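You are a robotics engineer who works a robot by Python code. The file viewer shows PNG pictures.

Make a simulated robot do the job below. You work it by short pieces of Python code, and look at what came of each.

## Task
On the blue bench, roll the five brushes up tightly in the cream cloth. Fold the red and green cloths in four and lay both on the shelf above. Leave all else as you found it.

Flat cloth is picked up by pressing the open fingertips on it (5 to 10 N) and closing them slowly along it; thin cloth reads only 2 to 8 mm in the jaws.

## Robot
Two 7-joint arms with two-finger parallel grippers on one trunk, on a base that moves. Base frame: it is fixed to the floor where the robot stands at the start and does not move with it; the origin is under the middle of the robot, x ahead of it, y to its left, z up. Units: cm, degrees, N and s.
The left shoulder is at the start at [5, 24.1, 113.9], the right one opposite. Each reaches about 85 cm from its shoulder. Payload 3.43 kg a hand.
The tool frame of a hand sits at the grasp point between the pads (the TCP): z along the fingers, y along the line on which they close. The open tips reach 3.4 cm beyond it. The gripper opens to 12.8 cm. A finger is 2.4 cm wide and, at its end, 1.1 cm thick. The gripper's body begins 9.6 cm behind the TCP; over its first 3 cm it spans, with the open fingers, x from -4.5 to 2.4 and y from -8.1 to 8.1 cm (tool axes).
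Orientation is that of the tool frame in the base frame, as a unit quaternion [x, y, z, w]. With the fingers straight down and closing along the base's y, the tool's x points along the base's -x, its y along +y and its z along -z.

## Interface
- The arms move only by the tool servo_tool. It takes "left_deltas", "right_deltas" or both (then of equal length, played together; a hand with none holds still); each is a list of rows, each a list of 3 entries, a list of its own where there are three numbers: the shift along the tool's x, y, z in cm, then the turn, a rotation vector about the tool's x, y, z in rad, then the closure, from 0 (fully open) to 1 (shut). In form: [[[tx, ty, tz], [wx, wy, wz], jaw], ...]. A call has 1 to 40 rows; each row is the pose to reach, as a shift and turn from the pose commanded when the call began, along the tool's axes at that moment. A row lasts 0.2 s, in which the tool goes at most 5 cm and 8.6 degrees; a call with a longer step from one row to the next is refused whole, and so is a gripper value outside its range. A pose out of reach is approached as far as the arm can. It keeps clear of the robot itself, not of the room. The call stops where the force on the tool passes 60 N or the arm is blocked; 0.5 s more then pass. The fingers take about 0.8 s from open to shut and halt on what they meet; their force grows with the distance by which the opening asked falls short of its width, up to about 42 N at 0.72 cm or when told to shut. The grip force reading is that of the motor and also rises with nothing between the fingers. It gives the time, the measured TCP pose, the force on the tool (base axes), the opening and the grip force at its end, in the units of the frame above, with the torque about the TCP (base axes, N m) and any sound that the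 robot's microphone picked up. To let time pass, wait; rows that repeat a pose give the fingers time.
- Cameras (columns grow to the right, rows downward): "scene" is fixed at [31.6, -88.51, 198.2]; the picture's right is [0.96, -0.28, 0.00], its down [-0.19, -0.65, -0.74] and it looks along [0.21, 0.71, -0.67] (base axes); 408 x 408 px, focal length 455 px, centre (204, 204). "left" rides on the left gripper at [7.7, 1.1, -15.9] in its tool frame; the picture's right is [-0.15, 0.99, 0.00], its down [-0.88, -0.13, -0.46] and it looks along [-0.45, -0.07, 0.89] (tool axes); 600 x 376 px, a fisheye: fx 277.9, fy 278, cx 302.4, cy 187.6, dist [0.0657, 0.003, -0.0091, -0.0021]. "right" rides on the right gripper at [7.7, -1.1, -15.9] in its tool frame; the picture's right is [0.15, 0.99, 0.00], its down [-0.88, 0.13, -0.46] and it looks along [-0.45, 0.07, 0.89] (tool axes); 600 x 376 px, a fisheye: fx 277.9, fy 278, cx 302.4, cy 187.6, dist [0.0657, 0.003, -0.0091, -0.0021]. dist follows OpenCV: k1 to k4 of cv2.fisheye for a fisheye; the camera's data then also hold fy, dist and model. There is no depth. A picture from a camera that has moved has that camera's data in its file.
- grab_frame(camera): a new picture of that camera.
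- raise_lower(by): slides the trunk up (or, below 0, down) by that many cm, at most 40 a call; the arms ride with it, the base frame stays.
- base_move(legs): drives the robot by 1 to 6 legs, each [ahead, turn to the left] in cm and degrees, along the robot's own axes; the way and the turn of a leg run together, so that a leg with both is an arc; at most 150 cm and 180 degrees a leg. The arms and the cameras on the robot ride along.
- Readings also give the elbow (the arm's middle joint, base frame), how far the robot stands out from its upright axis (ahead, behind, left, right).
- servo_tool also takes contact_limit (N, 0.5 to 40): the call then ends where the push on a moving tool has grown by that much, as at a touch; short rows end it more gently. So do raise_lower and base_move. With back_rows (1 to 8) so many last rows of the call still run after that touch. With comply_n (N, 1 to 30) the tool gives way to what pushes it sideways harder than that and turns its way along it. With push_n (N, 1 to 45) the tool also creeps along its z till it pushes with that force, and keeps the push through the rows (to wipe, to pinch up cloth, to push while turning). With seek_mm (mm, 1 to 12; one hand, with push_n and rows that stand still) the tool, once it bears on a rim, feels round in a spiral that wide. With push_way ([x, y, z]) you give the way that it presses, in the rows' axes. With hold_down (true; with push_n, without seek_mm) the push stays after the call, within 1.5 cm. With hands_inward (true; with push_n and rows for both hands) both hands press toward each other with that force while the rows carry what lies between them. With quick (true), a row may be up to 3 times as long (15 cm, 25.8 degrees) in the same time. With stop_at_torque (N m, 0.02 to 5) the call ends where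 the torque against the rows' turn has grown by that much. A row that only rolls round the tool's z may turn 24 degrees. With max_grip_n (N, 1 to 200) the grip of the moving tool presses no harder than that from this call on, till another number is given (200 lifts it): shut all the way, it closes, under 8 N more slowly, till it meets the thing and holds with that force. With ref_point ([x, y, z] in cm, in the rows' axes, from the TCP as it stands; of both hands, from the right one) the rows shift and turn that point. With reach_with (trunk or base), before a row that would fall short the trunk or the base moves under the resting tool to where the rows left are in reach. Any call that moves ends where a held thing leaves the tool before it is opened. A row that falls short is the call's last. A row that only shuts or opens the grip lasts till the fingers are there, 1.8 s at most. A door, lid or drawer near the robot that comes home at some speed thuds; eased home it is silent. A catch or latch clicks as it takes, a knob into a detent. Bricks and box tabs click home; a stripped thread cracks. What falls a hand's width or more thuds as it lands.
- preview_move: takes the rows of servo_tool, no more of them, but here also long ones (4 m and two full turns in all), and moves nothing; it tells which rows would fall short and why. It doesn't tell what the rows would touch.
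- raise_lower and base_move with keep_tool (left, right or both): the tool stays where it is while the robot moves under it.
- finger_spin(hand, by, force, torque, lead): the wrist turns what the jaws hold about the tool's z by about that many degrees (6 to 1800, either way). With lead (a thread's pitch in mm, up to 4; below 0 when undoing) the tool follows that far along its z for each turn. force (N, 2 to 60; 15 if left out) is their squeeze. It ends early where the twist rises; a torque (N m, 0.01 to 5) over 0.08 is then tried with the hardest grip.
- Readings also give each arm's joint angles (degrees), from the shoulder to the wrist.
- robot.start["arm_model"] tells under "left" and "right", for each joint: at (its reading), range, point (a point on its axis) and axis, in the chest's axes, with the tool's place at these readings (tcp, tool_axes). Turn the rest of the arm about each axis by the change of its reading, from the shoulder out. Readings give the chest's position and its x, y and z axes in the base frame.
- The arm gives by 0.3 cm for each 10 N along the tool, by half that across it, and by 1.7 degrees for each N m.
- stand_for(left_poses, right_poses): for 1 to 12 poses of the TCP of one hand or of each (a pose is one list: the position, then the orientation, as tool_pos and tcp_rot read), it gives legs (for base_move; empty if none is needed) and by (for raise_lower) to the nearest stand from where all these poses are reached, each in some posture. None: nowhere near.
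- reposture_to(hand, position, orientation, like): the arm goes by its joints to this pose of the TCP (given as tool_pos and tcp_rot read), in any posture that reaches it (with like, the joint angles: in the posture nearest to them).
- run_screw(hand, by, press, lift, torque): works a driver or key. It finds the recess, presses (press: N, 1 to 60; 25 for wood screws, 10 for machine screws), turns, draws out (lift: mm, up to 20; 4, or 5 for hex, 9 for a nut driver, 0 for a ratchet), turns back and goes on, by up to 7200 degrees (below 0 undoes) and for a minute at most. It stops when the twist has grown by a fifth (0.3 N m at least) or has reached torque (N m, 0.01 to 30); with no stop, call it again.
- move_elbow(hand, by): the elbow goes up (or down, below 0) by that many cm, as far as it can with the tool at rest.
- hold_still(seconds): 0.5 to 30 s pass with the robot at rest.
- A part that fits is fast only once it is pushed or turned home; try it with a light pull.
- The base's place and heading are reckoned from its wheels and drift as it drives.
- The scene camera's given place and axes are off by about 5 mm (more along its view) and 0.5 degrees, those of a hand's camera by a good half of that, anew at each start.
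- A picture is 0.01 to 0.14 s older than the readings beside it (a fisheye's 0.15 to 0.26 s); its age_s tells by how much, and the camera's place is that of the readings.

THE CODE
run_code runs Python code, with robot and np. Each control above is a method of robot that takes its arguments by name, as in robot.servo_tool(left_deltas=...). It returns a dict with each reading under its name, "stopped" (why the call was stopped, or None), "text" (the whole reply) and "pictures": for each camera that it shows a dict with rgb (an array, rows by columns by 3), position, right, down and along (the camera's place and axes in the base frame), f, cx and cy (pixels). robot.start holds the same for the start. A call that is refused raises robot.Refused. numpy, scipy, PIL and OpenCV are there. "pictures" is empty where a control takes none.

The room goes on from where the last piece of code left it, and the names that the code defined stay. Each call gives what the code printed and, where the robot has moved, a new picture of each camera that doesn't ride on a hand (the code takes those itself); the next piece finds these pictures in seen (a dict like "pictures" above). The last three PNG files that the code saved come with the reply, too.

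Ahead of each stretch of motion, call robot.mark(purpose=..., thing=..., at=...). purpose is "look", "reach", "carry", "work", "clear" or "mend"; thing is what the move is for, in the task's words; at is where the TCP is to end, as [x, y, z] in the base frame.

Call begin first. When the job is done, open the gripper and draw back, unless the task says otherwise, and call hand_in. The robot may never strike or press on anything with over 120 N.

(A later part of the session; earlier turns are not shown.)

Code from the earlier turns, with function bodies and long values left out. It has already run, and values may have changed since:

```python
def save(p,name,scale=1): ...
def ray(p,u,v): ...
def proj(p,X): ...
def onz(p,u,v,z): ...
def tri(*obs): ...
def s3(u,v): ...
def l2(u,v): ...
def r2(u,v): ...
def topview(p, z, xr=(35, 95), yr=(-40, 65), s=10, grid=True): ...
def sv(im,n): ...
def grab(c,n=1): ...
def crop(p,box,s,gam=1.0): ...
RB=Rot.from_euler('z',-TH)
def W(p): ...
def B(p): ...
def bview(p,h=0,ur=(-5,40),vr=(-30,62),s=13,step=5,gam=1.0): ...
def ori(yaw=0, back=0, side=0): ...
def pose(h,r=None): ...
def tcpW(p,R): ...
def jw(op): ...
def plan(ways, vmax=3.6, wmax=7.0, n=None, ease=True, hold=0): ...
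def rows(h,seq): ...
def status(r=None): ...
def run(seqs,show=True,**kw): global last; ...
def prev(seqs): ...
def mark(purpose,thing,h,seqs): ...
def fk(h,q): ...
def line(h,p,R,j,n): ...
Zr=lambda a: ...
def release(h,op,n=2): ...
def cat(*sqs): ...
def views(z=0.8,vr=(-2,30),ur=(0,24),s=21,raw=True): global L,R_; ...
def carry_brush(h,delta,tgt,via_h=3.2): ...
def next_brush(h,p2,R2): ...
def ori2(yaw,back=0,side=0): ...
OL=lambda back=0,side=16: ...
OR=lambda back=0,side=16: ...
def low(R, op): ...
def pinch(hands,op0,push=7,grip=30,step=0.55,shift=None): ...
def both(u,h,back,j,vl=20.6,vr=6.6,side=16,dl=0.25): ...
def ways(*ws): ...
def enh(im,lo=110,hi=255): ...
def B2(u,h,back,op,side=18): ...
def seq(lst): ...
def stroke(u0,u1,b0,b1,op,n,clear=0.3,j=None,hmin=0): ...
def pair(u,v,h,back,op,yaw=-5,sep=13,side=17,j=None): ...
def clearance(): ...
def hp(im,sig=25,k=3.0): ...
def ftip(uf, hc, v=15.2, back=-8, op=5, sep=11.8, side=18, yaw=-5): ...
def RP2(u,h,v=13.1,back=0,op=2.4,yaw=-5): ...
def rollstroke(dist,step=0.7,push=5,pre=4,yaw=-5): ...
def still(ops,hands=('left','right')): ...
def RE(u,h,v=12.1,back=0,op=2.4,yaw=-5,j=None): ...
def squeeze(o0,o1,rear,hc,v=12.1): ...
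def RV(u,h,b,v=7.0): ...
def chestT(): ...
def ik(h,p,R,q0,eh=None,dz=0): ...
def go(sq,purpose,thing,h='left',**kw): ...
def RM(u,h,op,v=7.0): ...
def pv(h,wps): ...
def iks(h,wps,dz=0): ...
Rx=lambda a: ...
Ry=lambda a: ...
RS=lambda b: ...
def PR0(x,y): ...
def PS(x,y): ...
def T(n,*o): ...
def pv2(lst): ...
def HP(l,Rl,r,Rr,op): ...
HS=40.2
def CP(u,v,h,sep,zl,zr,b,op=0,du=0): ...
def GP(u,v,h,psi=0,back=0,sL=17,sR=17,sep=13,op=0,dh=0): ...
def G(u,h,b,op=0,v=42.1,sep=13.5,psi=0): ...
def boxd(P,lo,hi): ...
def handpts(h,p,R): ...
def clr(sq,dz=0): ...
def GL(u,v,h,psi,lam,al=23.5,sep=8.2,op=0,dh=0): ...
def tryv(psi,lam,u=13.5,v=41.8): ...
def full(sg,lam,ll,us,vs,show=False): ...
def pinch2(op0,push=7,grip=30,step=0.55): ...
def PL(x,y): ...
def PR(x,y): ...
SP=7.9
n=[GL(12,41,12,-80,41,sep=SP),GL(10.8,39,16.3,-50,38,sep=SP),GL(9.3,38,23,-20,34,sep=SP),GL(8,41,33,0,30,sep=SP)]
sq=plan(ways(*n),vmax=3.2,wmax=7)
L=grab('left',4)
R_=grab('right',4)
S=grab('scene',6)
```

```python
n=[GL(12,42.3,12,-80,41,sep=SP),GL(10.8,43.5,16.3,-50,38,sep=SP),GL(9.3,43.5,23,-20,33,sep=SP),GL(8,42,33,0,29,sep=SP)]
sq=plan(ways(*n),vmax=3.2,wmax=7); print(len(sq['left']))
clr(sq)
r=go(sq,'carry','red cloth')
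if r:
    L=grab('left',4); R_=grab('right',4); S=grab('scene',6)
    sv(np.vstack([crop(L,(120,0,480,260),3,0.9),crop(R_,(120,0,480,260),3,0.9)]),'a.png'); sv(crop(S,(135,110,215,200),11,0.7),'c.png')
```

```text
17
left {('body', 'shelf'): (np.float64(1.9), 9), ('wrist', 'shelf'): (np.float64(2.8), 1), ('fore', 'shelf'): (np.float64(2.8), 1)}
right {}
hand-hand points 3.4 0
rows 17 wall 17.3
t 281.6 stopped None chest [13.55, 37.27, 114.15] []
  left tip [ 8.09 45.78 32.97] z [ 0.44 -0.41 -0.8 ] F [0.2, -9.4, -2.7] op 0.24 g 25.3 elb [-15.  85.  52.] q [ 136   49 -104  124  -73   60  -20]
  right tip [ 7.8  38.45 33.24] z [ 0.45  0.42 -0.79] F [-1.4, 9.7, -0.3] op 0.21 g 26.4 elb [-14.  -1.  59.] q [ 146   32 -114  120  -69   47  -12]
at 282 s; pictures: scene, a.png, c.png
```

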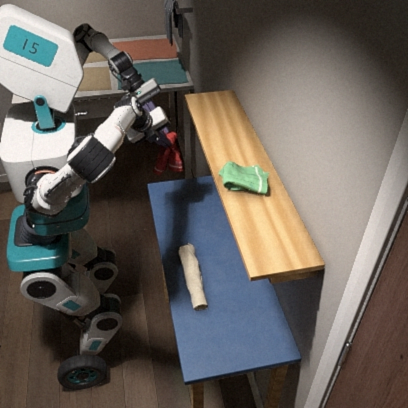

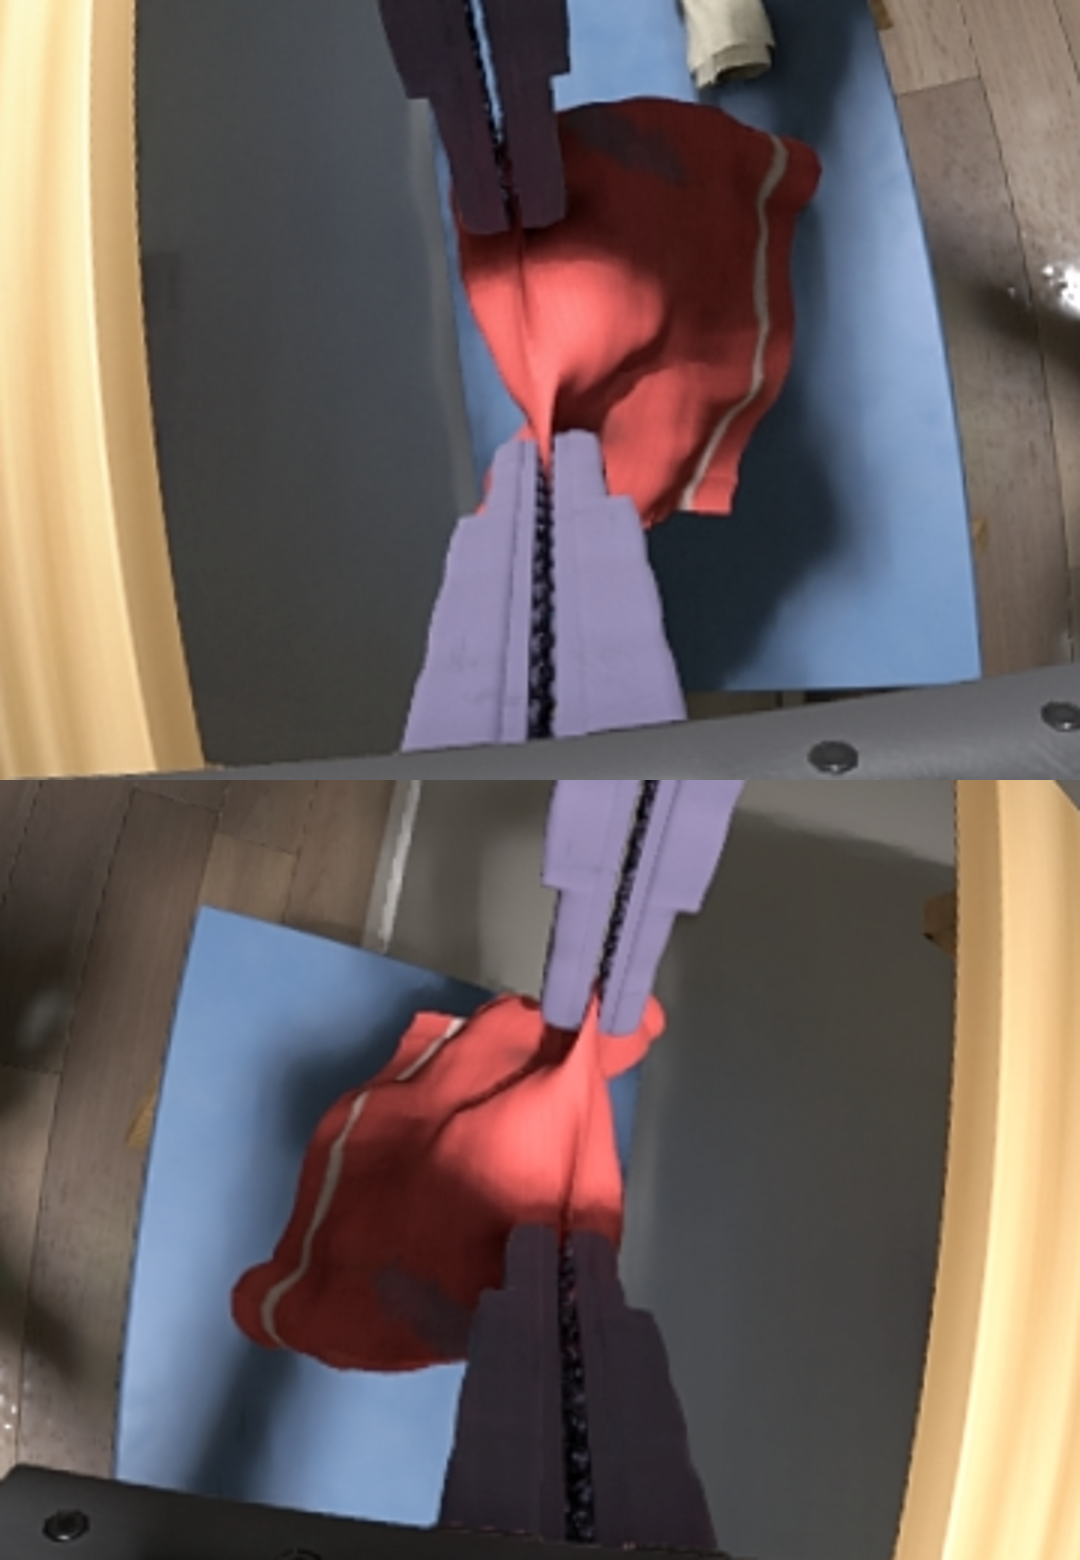

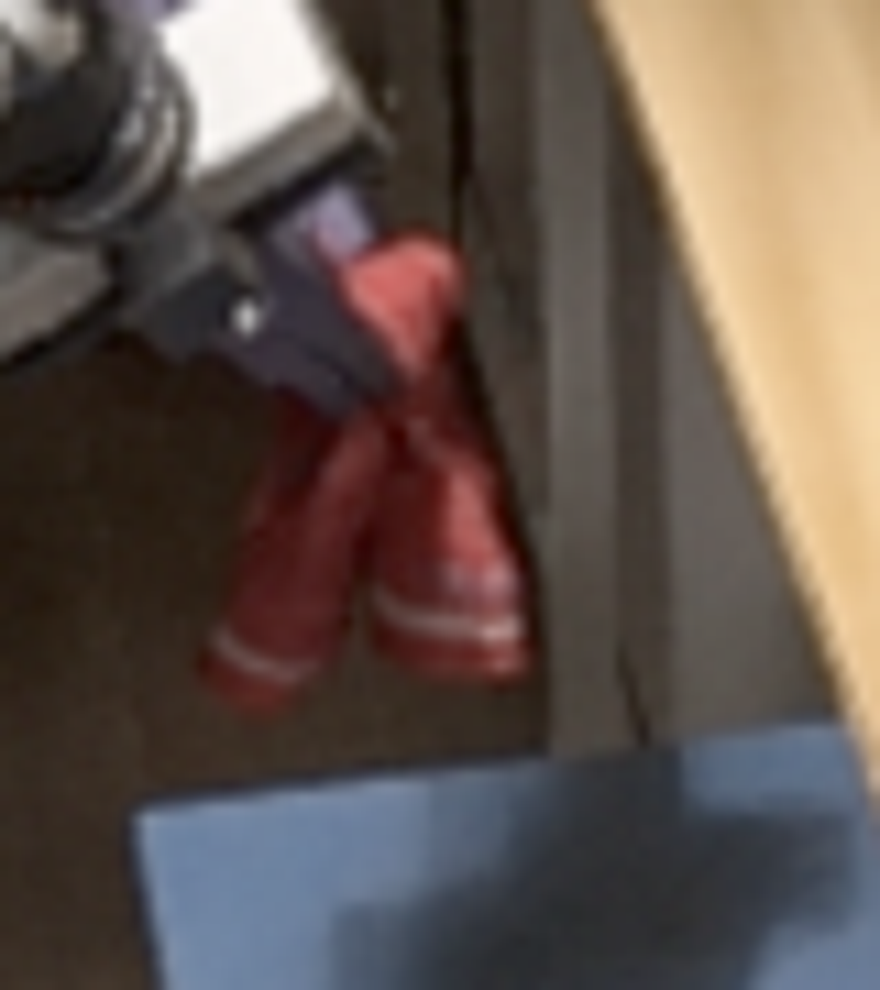

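```python
def PL(x,y): return (L,120+x/3-0.5,y/3-0.5)
def PR(x,y): return (R_,120+x/3-0.5,(y-780)/3-0.5)
def PS(x,y): return (S,135+x/11-0.5,110+y/11-0.5)
T('near half open corner',PL(732,513),PR(415,1012)); T('stripe end',PL(688,510),PR(458,1020))
T('near half closed end',PL(818,170),PR(235,1305)); T('stripe at closed',PL(778,140),PR(272,1345))
T('near closed s',PL(818,170),PS(250,715))
T('stain',PL(670,170),PR(390,1275))
for n_,p in [('far half end a',PS(525,675)),('far half end b',PS(400,670)),('near end a',PS(205,680)),('near end b',PS(270,715))]:
    o,d=ray(*p); o=B(o); d=RB.inv().apply(d)
    print(n_,[(o+d*(v-o[1])/d[1]).round(1) for v in (35,37)])
```

```text
near half open corner [ 6.8 47.2 24. ] [0.06, 0.06]
stripe end [ 7.8 46.9 25.3] [0.1, 0.1]
near half closed end [ 2.2 36.3 23.4] [0.15, 0.15]
stripe at closed [ 3.2 35.2 24.2] [0.27, 0.27]
near closed s [ 1.9 36.5 23.8] [0.04, 0.04]
stain [ 4.7 37.8 30.3] [0.1, 0.1]
far half end a [array([10.3, 35. , 25.1]), array([10.6, 37. , 23.5])]
far half end b [array([ 6.5, 35. , 25.9]), array([ 6.7, 37. , 24.3])]
near end a [array([ 0.5, 35. , 26.5]), array([ 0.6, 37. , 24.9])]
near end b [array([ 2.4, 35. , 24.8]), array([ 2.5, 37. , 23.2])]
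at 282 s; pictures: none, as the robot has not moved
```

```python
SP=7.15
n=[GL(9.5,44,41,0,28,sep=SP),GL(13,46.3,44.6,0,26,sep=SP),GL(18,47,43.8,0,25,sep=SP),GL(24,47,42.8,0,25,sep=SP),GL(29.2,47,42.1,0,26,sep=SP)]
sq=plan(ways(*n),vmax=2.6,wmax=7); print(len(sq['left']))
clr(sq)
r=go(sq,'carry','red cloth')
if r:
    L=grab('left',4); R_=grab('right',4); S=grab('scene',6)
    sv(np.vstack([crop(L,(120,0,480,260),3,0.9),crop(R_,(120,0,480,260),3,0.9)]),'a.png'); sv(crop(S,(185,70,255,140),13,0.7),'b.png')
    sv(np.hstack([bview(L,41.5,vr=(36,58),ur=(14,36),s=27,step=2),bview(R_,41.5,vr=(36,58),ur=(14,36),s=27,step=2)]),'c.png')
```

```text
14
left {('body', 'wall'): (np.float64(2.3), 13)}
right {('body', 'wall'): (np.float64(2.3), 13)}
hand-hand points 2.8 4
rows 14 wall 18.2
t 285.0 stopped None chest [13.55, 37.27, 114.17] []
  left tip [29.09 50.6  42.17] z [ 0.41 -0.4  -0.82] F [-0.9, -6.2, -3.1] op 0.21 g 25.0 elb [-6. 75. 53.] q [124  27 -99  57 -61  78 -62]
  right tip [29.31 43.36 41.88] z [ 0.4   0.4  -0.83] F [-1.5, 8.9, 0.0] op 0.21 g 26.1 elb [-4. 16. 54.] q [ 124    0 -106   40  -53   73  -56]
at 285 s; pictures: scene, a.png, b.png, c.png
```

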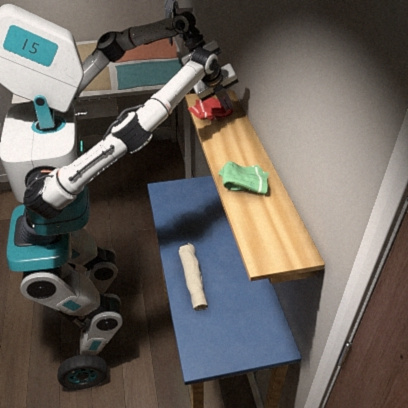

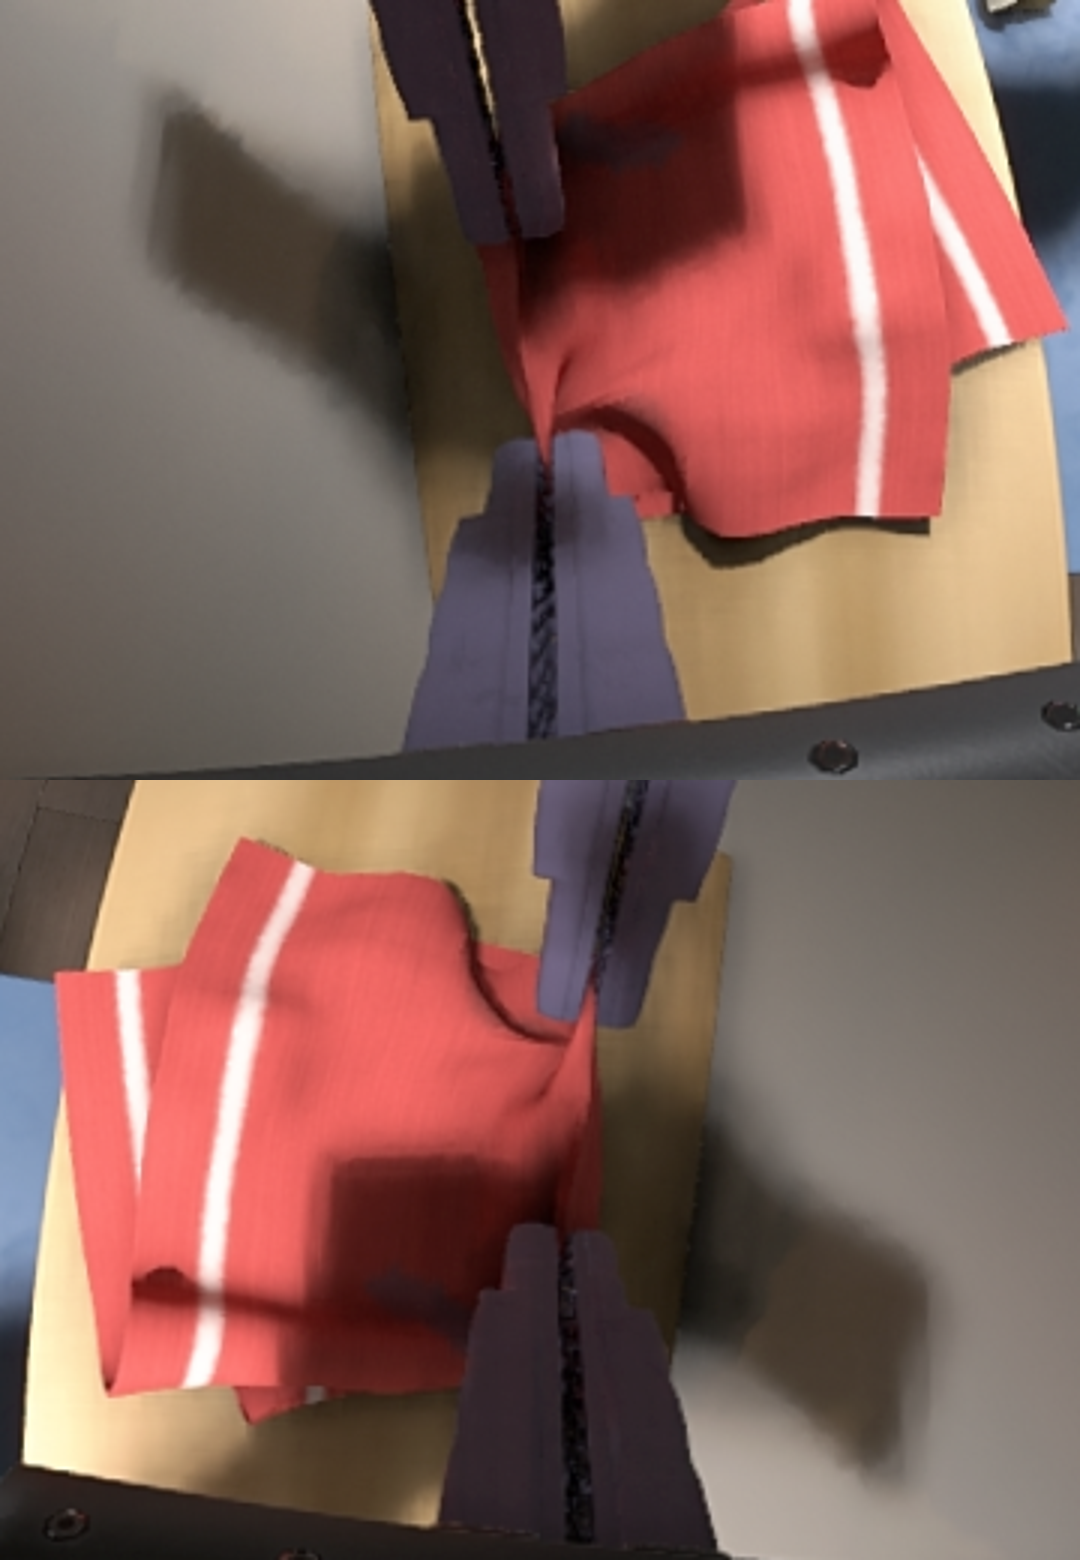

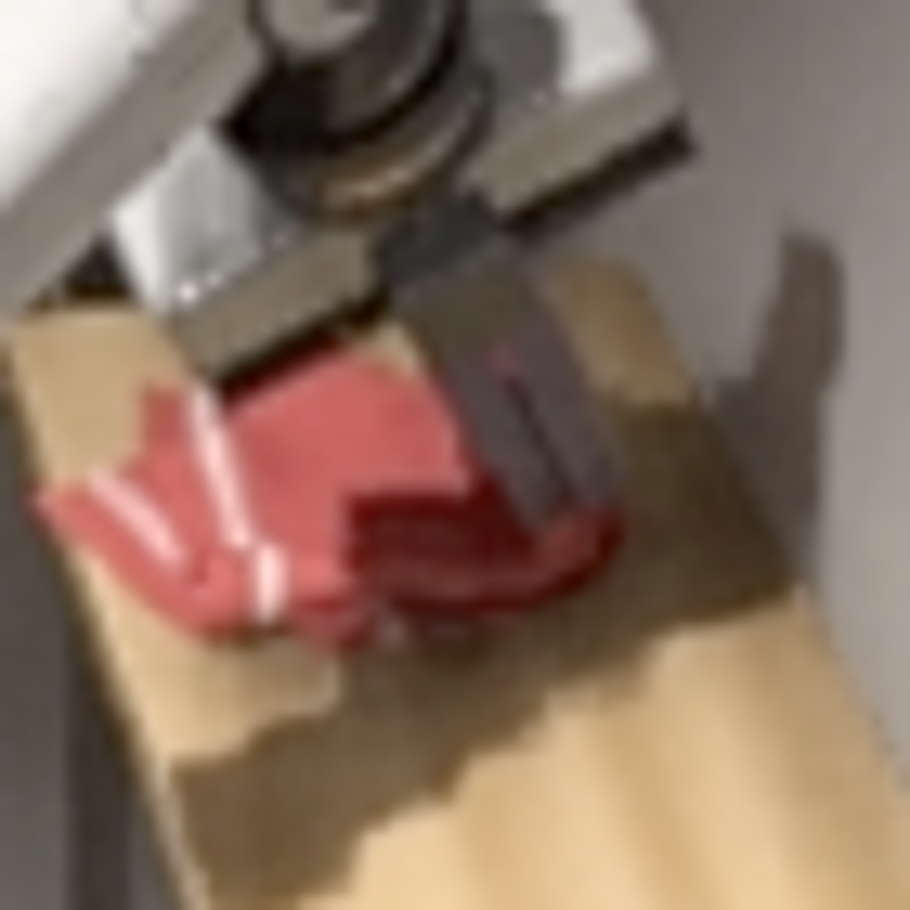

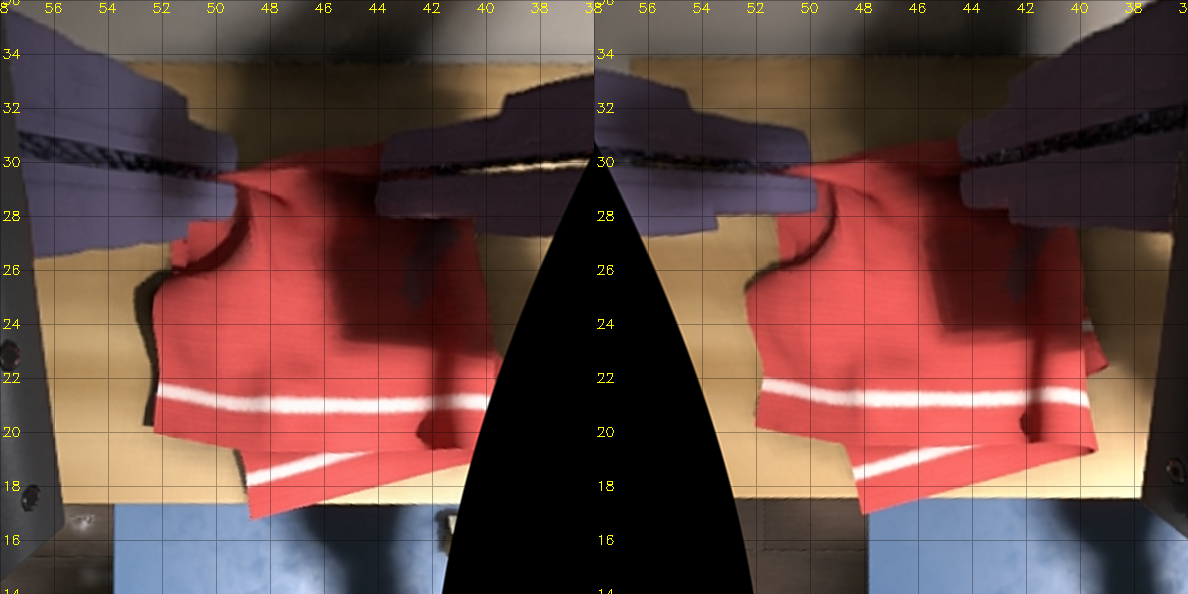

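```python
sq=seq([GL(29.3,47,42.0,0,26,sep=6.8),GL(29.4,47,42.1,0,27,sep=6.8,op=1.0),GL(29.6,47,42.3,0,28,sep=6.8,op=1.7),GL(30.2,47,42.6,0,30,sep=6.9,op=1.7),GL(30.8,47,43.3,0,32,sep=7.0,op=1.7),GL(30.8,47,44.8,0,33,sep=7.4,op=1.7),GL(29.6,47,46.6,0,33,sep=8,op=1.9),GL(27,47,47.8,0,31,sep=8.6,op=2.4),GL(24.5,47,48,0,28,sep=9,op=3.0),GL(23.5,47,48,0,27,sep=9.2,op=3.2)])
clr(sq)
r=go(sq,'clear','red cloth')
if r:
    L=grab('left',4); R_=grab('right',4); S=grab('scene',6)
    sv(np.vstack([crop(L,(120,0,480,260),3,0.9),crop(R_,(120,0,480,260),3,0.9)]),'a.png'); sv(crop(S,(185,70,255,140),13,0.7),'b.png')
    sv(np.hstack([bview(L,41.2,vr=(36,58),ur=(14,36),s=27,step=2),bview(R_,41.2,vr=(36,58),ur=(14,36),s=27,step=2)]),'c.png')
```

```text
left {('body', 'wall'): (np.float64(2.0), 4)}
right {('body', 'wall'): (np.float64(2.0), 4)}
hand-hand points 2.5 0
rows 10 wall 6.3
t 287.8 stopped None chest [13.56, 37.26, 114.2] []
  left tip [23.56 51.85 48.02] z [ 0.42 -0.4  -0.82] F [2.3, 0.1, 0.1] op 3.01 g 0.1 elb [-10.  77.  55.] q [132  32 -98  64 -59  83 -58]
  right tip [23.68 42.05 47.72] z [ 0.42  0.38 -0.82] F [-0.5, 0.3, -1.5] op 3.33 g 0.1 elb [-8. 13. 59.] q [ 134    7 -105   52  -52   76  -48]
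at 288 s; pictures: scene, a.png, b.png, c.png
```

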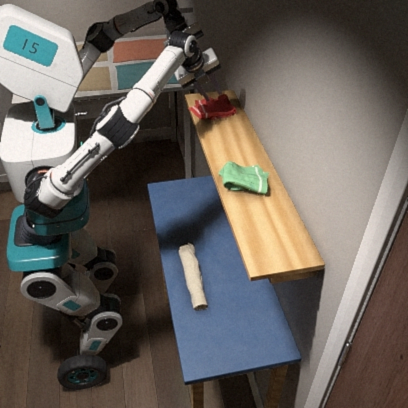

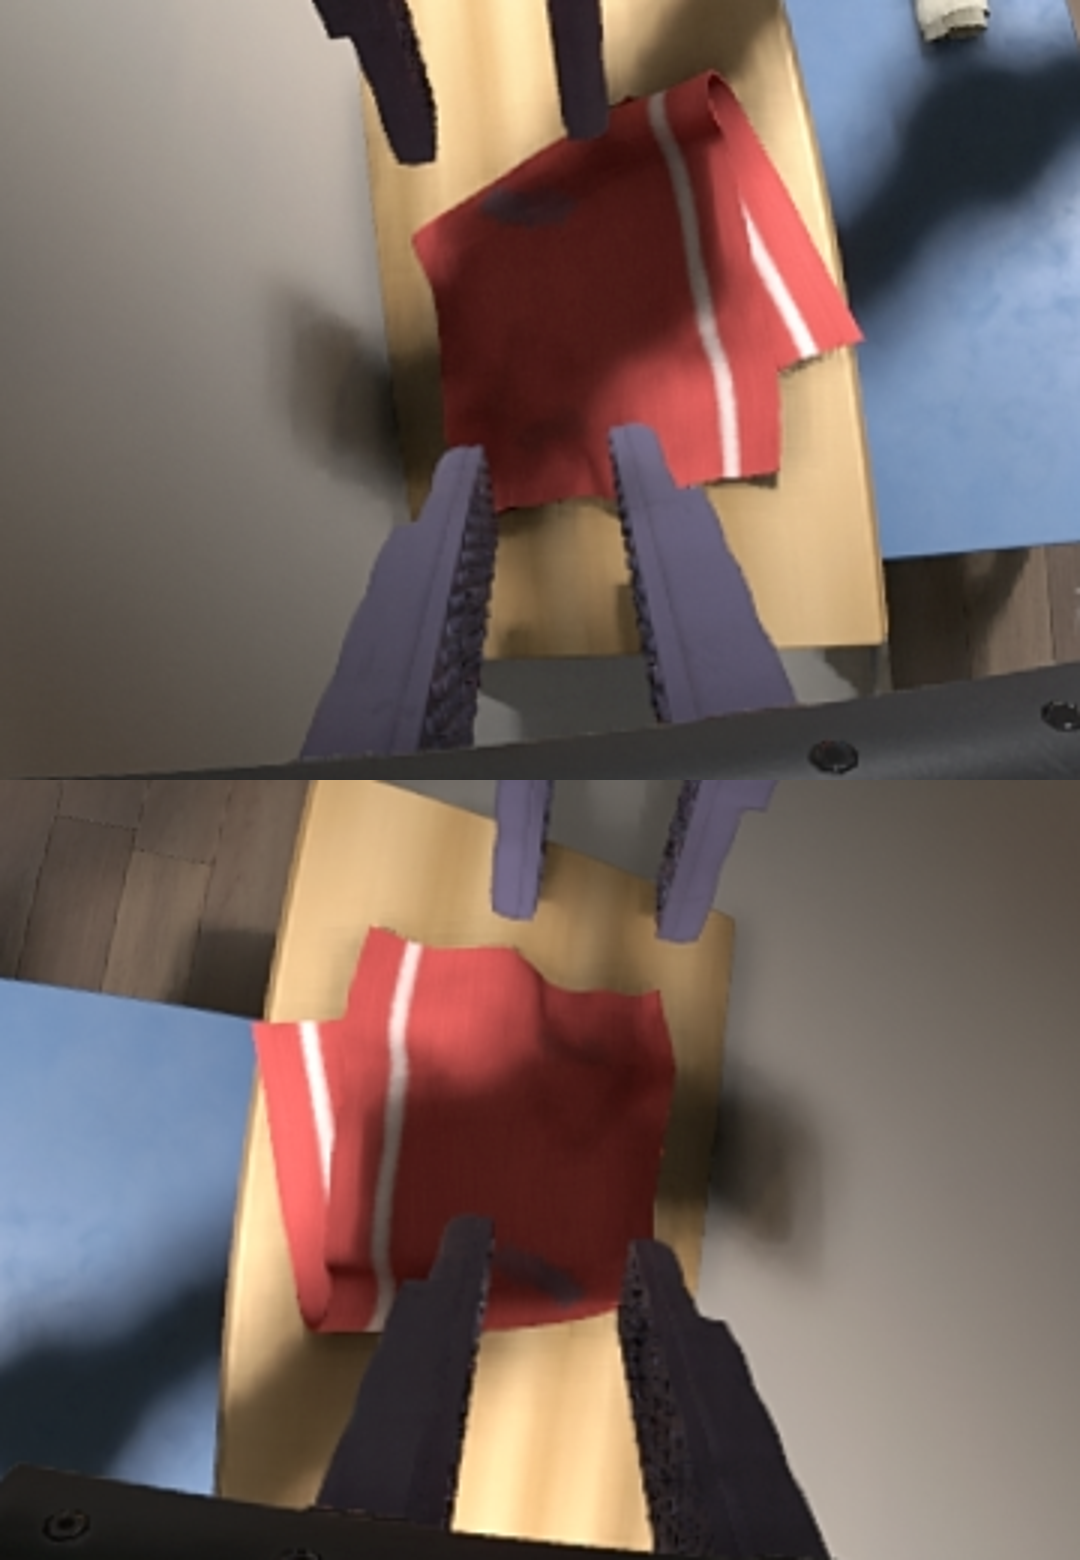

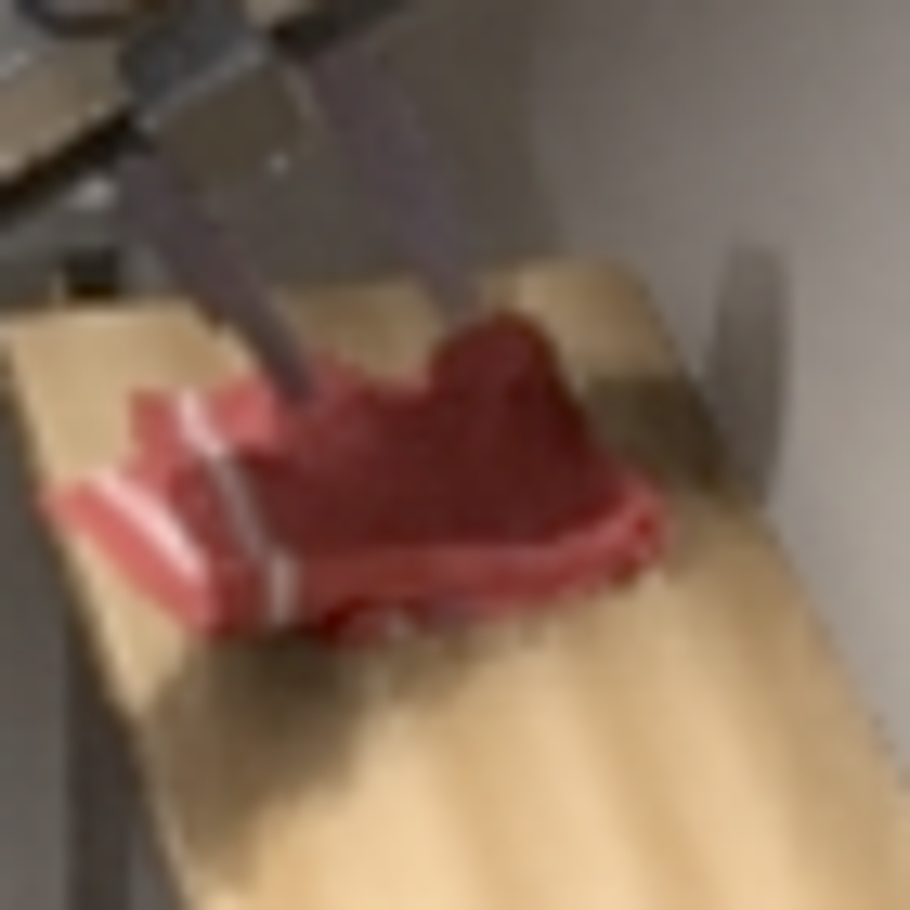

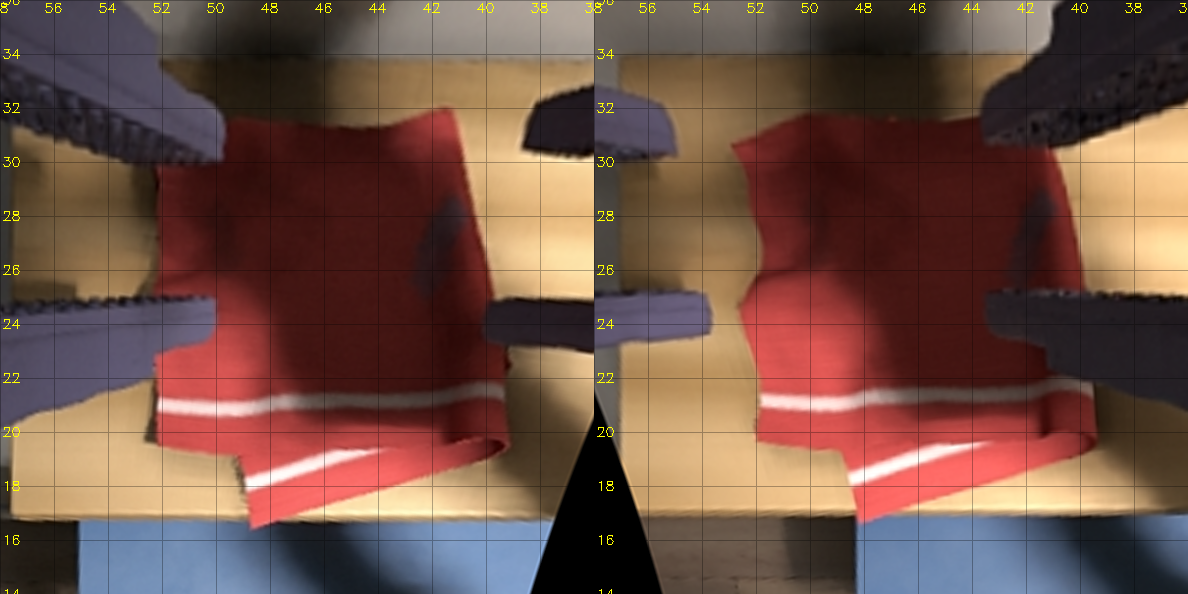

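```python
RE=ori(0,28)
pe=np.array([21.2,43.1,HS+low(RE,3.1)+0.5])
w=ways({'left':(np.array([21.5,49.5,48]),ori(50,28,14),jw(3.1)),'right':(np.array([17,33,49]),ori(-90,30,-22),jw(3.2))},
       {'left':(pe+[-1.0,0.3,3.6],RE,jw(3.1)),'right':(np.array([10,24,47]),ori(-90,28,-20),jw(3.2))})
sq=plan(w); clr(sq)
r=go(sq,'mend','red cloth')
if r:
    L=grab('left',4); R_=grab('right',4)
    sv(np.vstack([crop(L,(120,0,480,260),3,0.8),crop(R_,(120,0,480,260),3,0.8)]),'a.png')
    sv(bview(L,41.2,vr=(36,56),ur=(14,34),s=40,step=1,gam=0.8),'c.png')
```

```text
left {}
right {}
hand-hand points 5.3 0
rows 16 wall 2.0
t 291.4 stopped None chest [13.56, 37.28, 114.19] []
  left tip [20.19 43.48 44.9 ] z [ 0.47 -0.   -0.88] F [-0.1, -1.4, -0.2] op 3.01 g 0.0 elb [-8. 67. 58.] q [ 135   12  -98   68  -73   92 -125]
  right tip [10.04 23.98 47.03] z [ 0.45  0.34 -0.83] F [0.3, 1.0, 0.0] op 3.33 g 0.0 elb [-19.  -7.  57.] q [ 151   46 -106   99  -54   80  -40]
at 291 s; pictures: scene, a.png, c.png
```

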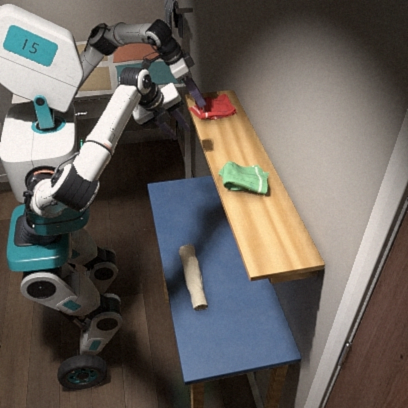

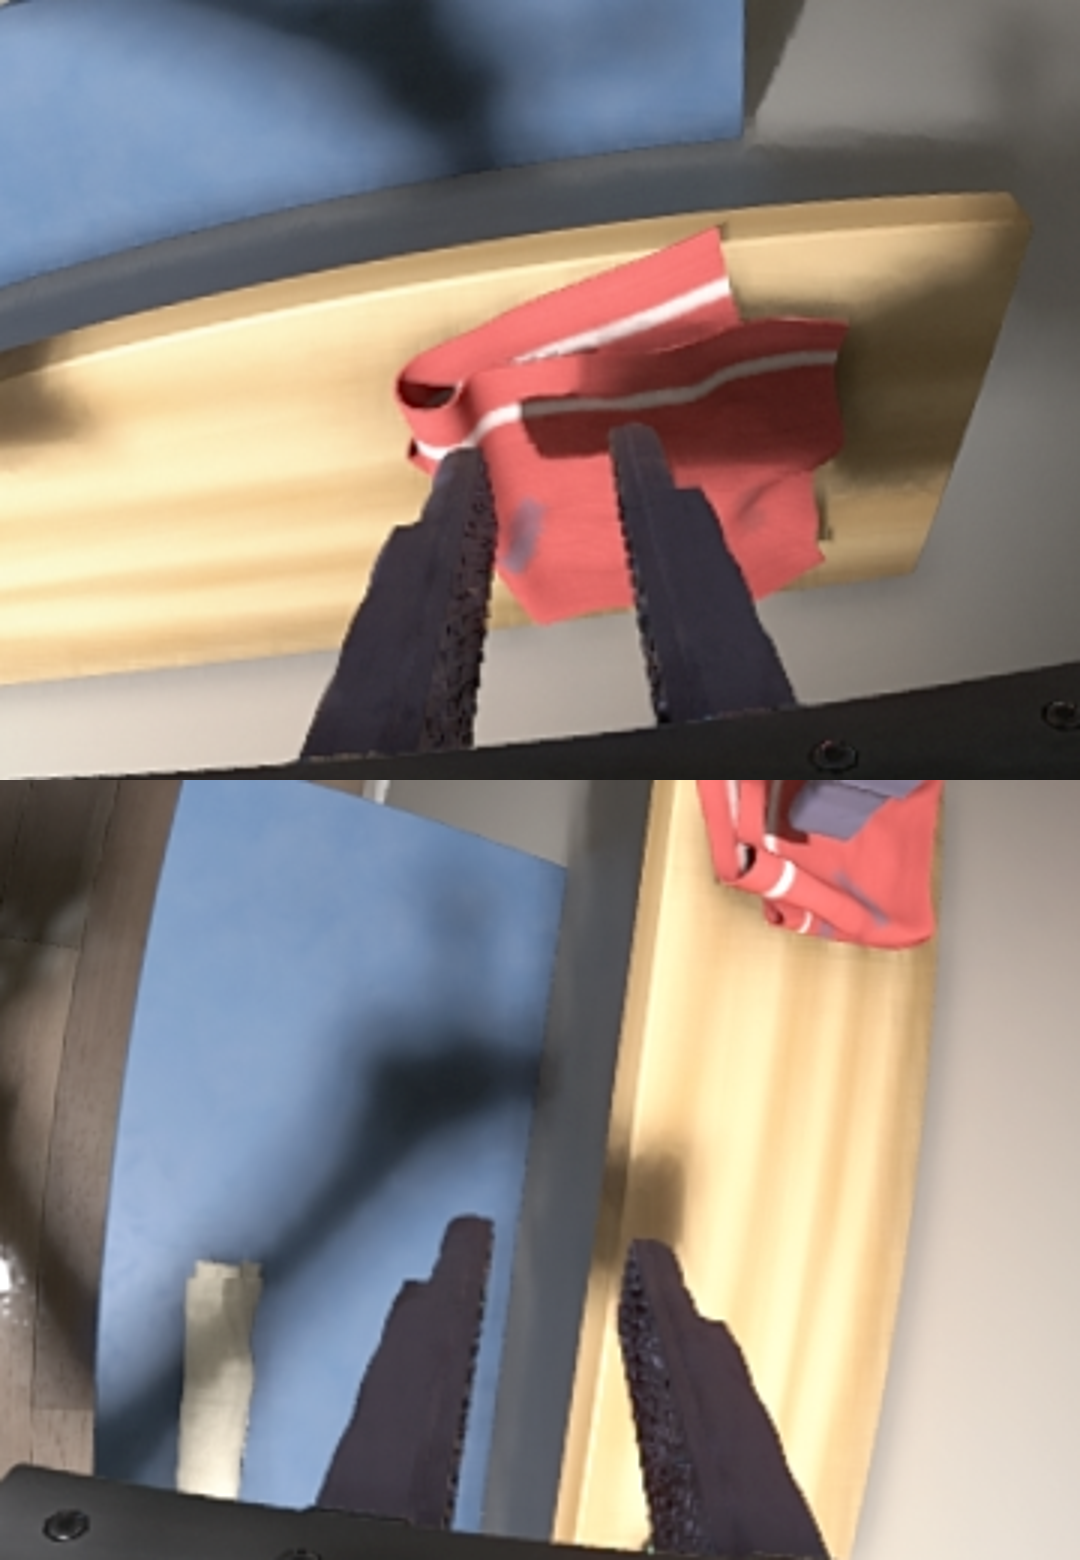

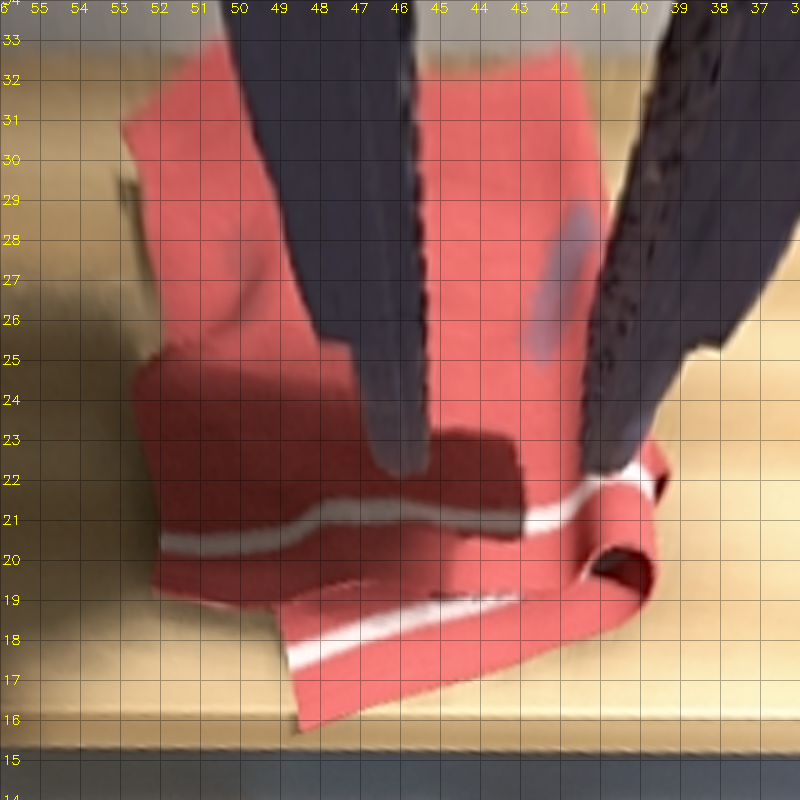

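```python
pe=np.array([21.15,43.1,HS+low(RE,3.1)+0.35])
sq=plan({'left':[(pe,RE,jw(3.1))]},vmax=1.7)
r=go(sq,'mend','red cloth')
if r and not r['stopped']:
    pinch(['left'],3.1,push=7)
    L=grab('left',4); R_=grab('right',4)
    sv(np.vstack([crop(L,(120,0,480,260),3,0.8),crop(R_,(290,0,470,80),6,0.8)]),'a.png')
```

```text
rows 5 wall 1.9
t 292.7 stopped None chest [13.56, 37.27, 114.19] []
  left tip [21.13 43.09 41.08] z [ 0.47  0.   -0.88] F [-0.9, -1.9, 2.8] op 3.01 g 0.0 elb [-7. 68. 57.] q [ 132   13  -99   73  -76   88 -121]
  right tip [10.06 23.99 47.02] z [ 0.44  0.34 -0.83] F [0.3, 0.9, 0.0] op 3.33 g 0.0 elb [-19.  -7.  57.] q [ 151   46 -106   99  -54   80  -40]
rows 8 wall 11.4
t 296.1 stopped None chest [13.52, 37.27, 114.19] []
  left tip [21.06 43.09 40.94] z [ 0.48  0.   -0.88] F [0.7, -1.9, 6.9] op 0.17 g 26.2 elb [-7. 68. 57.] q [ 132   14  -99   74  -76   88 -121]
  right tip [ 9.99 23.98 47.05] z [ 0.45  0.34 -0.83] F [0.4, 1.0, -0.2] op 3.33 g 0.0 elb [-19.  -7.  57.] q [ 151   46 -106   99  -54   80  -40]
at 296 s; pictures: scene, a.png
```

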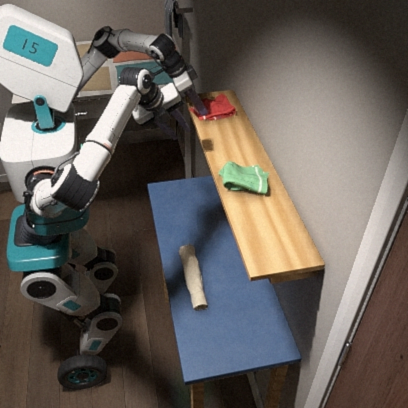

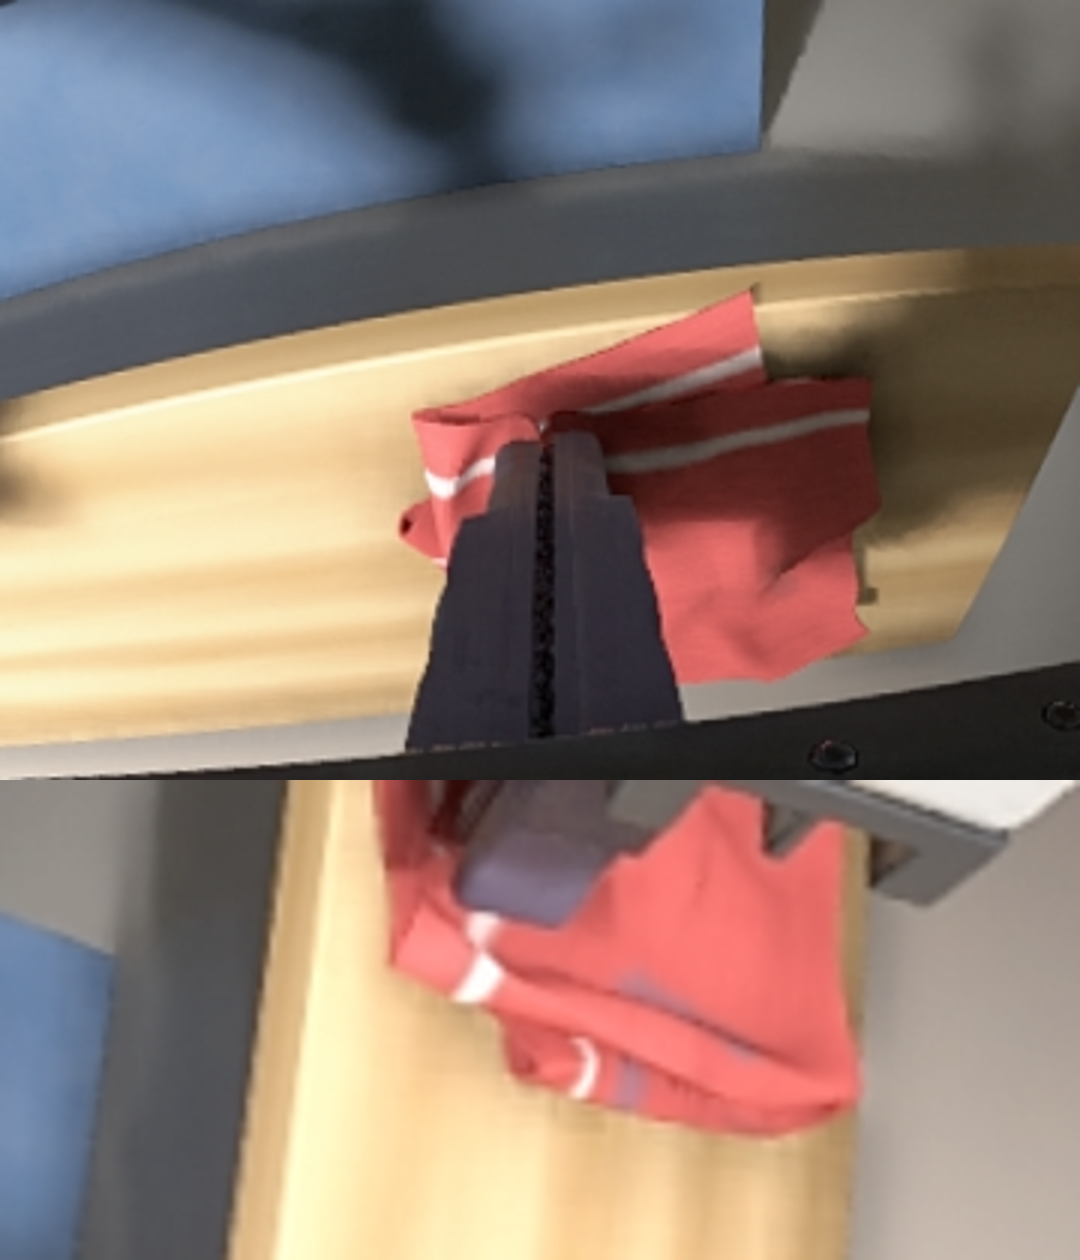

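```python
sv(bview(L,41.0,vr=(36,56),ur=(14,28),s=45,step=1,gam=0.7),'c.png')
sv(crop(L,(240,90,420,190),6.5,0.7),'b.png')
```

```text
at 296 s; pictures: c.png, b.png
```

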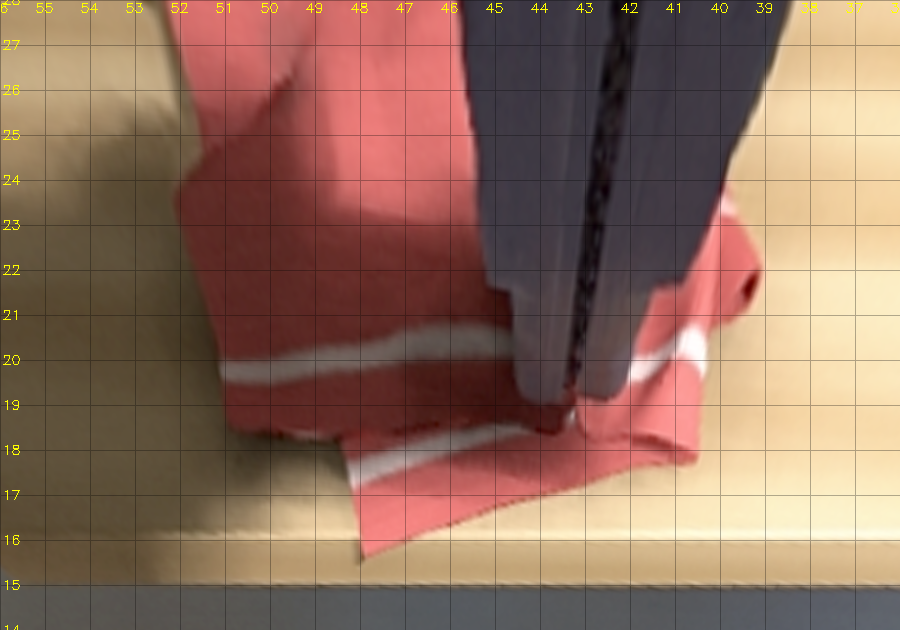

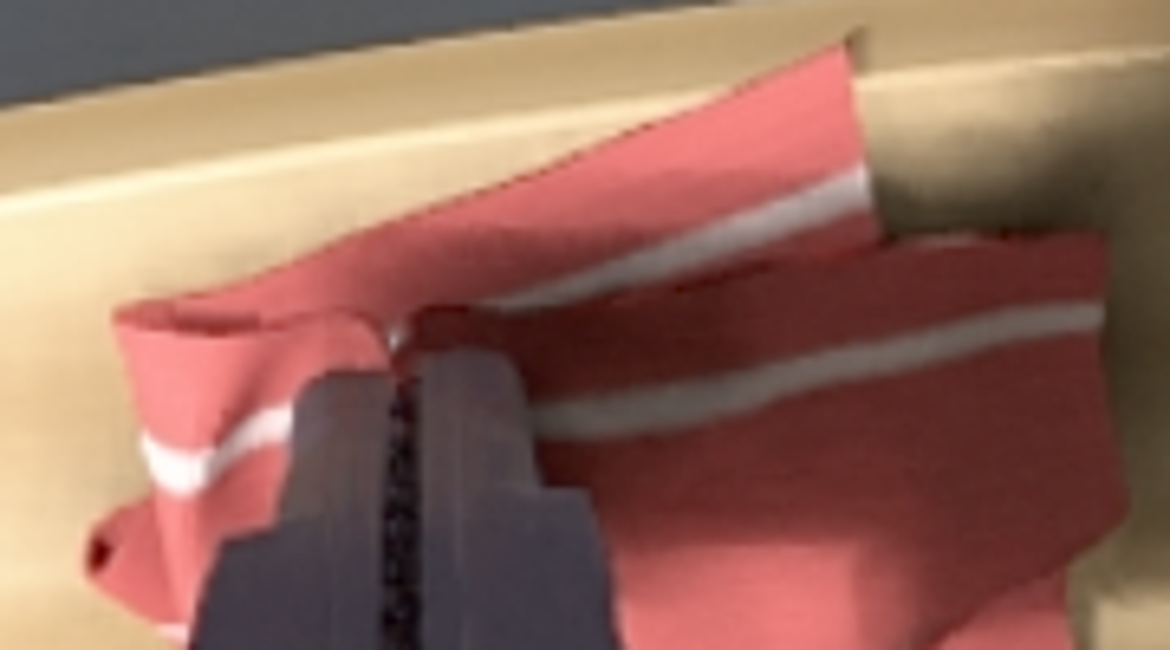

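```python
pR,RRn=pose('right')
def LW(p,R,r=None,Rr=None,op=0,opr=3.2): return {'left':(np.array(p,float),R,jw(op)),'right':(np.array(r if r is not None else pR,float),Rr if Rr is not None else RRn,jw(opr))}
w=ways(LW([21.3,43.1,46.5],ori(0,30)),LW([18,44,53.5],ori(8,36),[9,22.5,44]),LW([10,45,54],ori(40,34,8),[8,21,38],ori(-90,24,-28)),LW([4.5,45,43],ori(90,22,10),[7,21,27],ori(-90,18,-36)))
sq=plan(w,vmax=3.2,wmax=7.5); print(len(sq['left'])); clr(sq)
r=go(sq,'mend','red cloth')
if r:
    L=grab('left',4); R_=grab('right',4); S=grab('scene',6)
    sv(np.vstack([crop(L,(120,0,480,260),3,0.8),crop(R_,(120,0,480,260),3,0.8)]),'a.png'); sv(crop(S,(120,90,215,200),9,0.7),'c.png')
```

```text
18
left {}
right {}
hand-hand points 12.2 3
rows 18 wall 11.6
t 300.0 stopped None chest [13.57, 37.27, 114.14] []
  left tip [ 4.58 44.98 42.8 ] z [ 0.36 -0.18 -0.92] F [0.5, -0.3, 1.5] op 0.17 g 26.2 elb [-15.  77.  60.] q [ 148   32 -100  102  -54   84  -21]
  right tip [ 6.98 20.99 26.94] z [ 0.24  0.58 -0.77] F [-1.4, 1.8, -1.4] op 3.33 g 0.1 elb [-22. -15.  44.] q [ 133   73 -117  121  -57   60  -53]
at 301 s; pictures: scene, a.png, c.png
```

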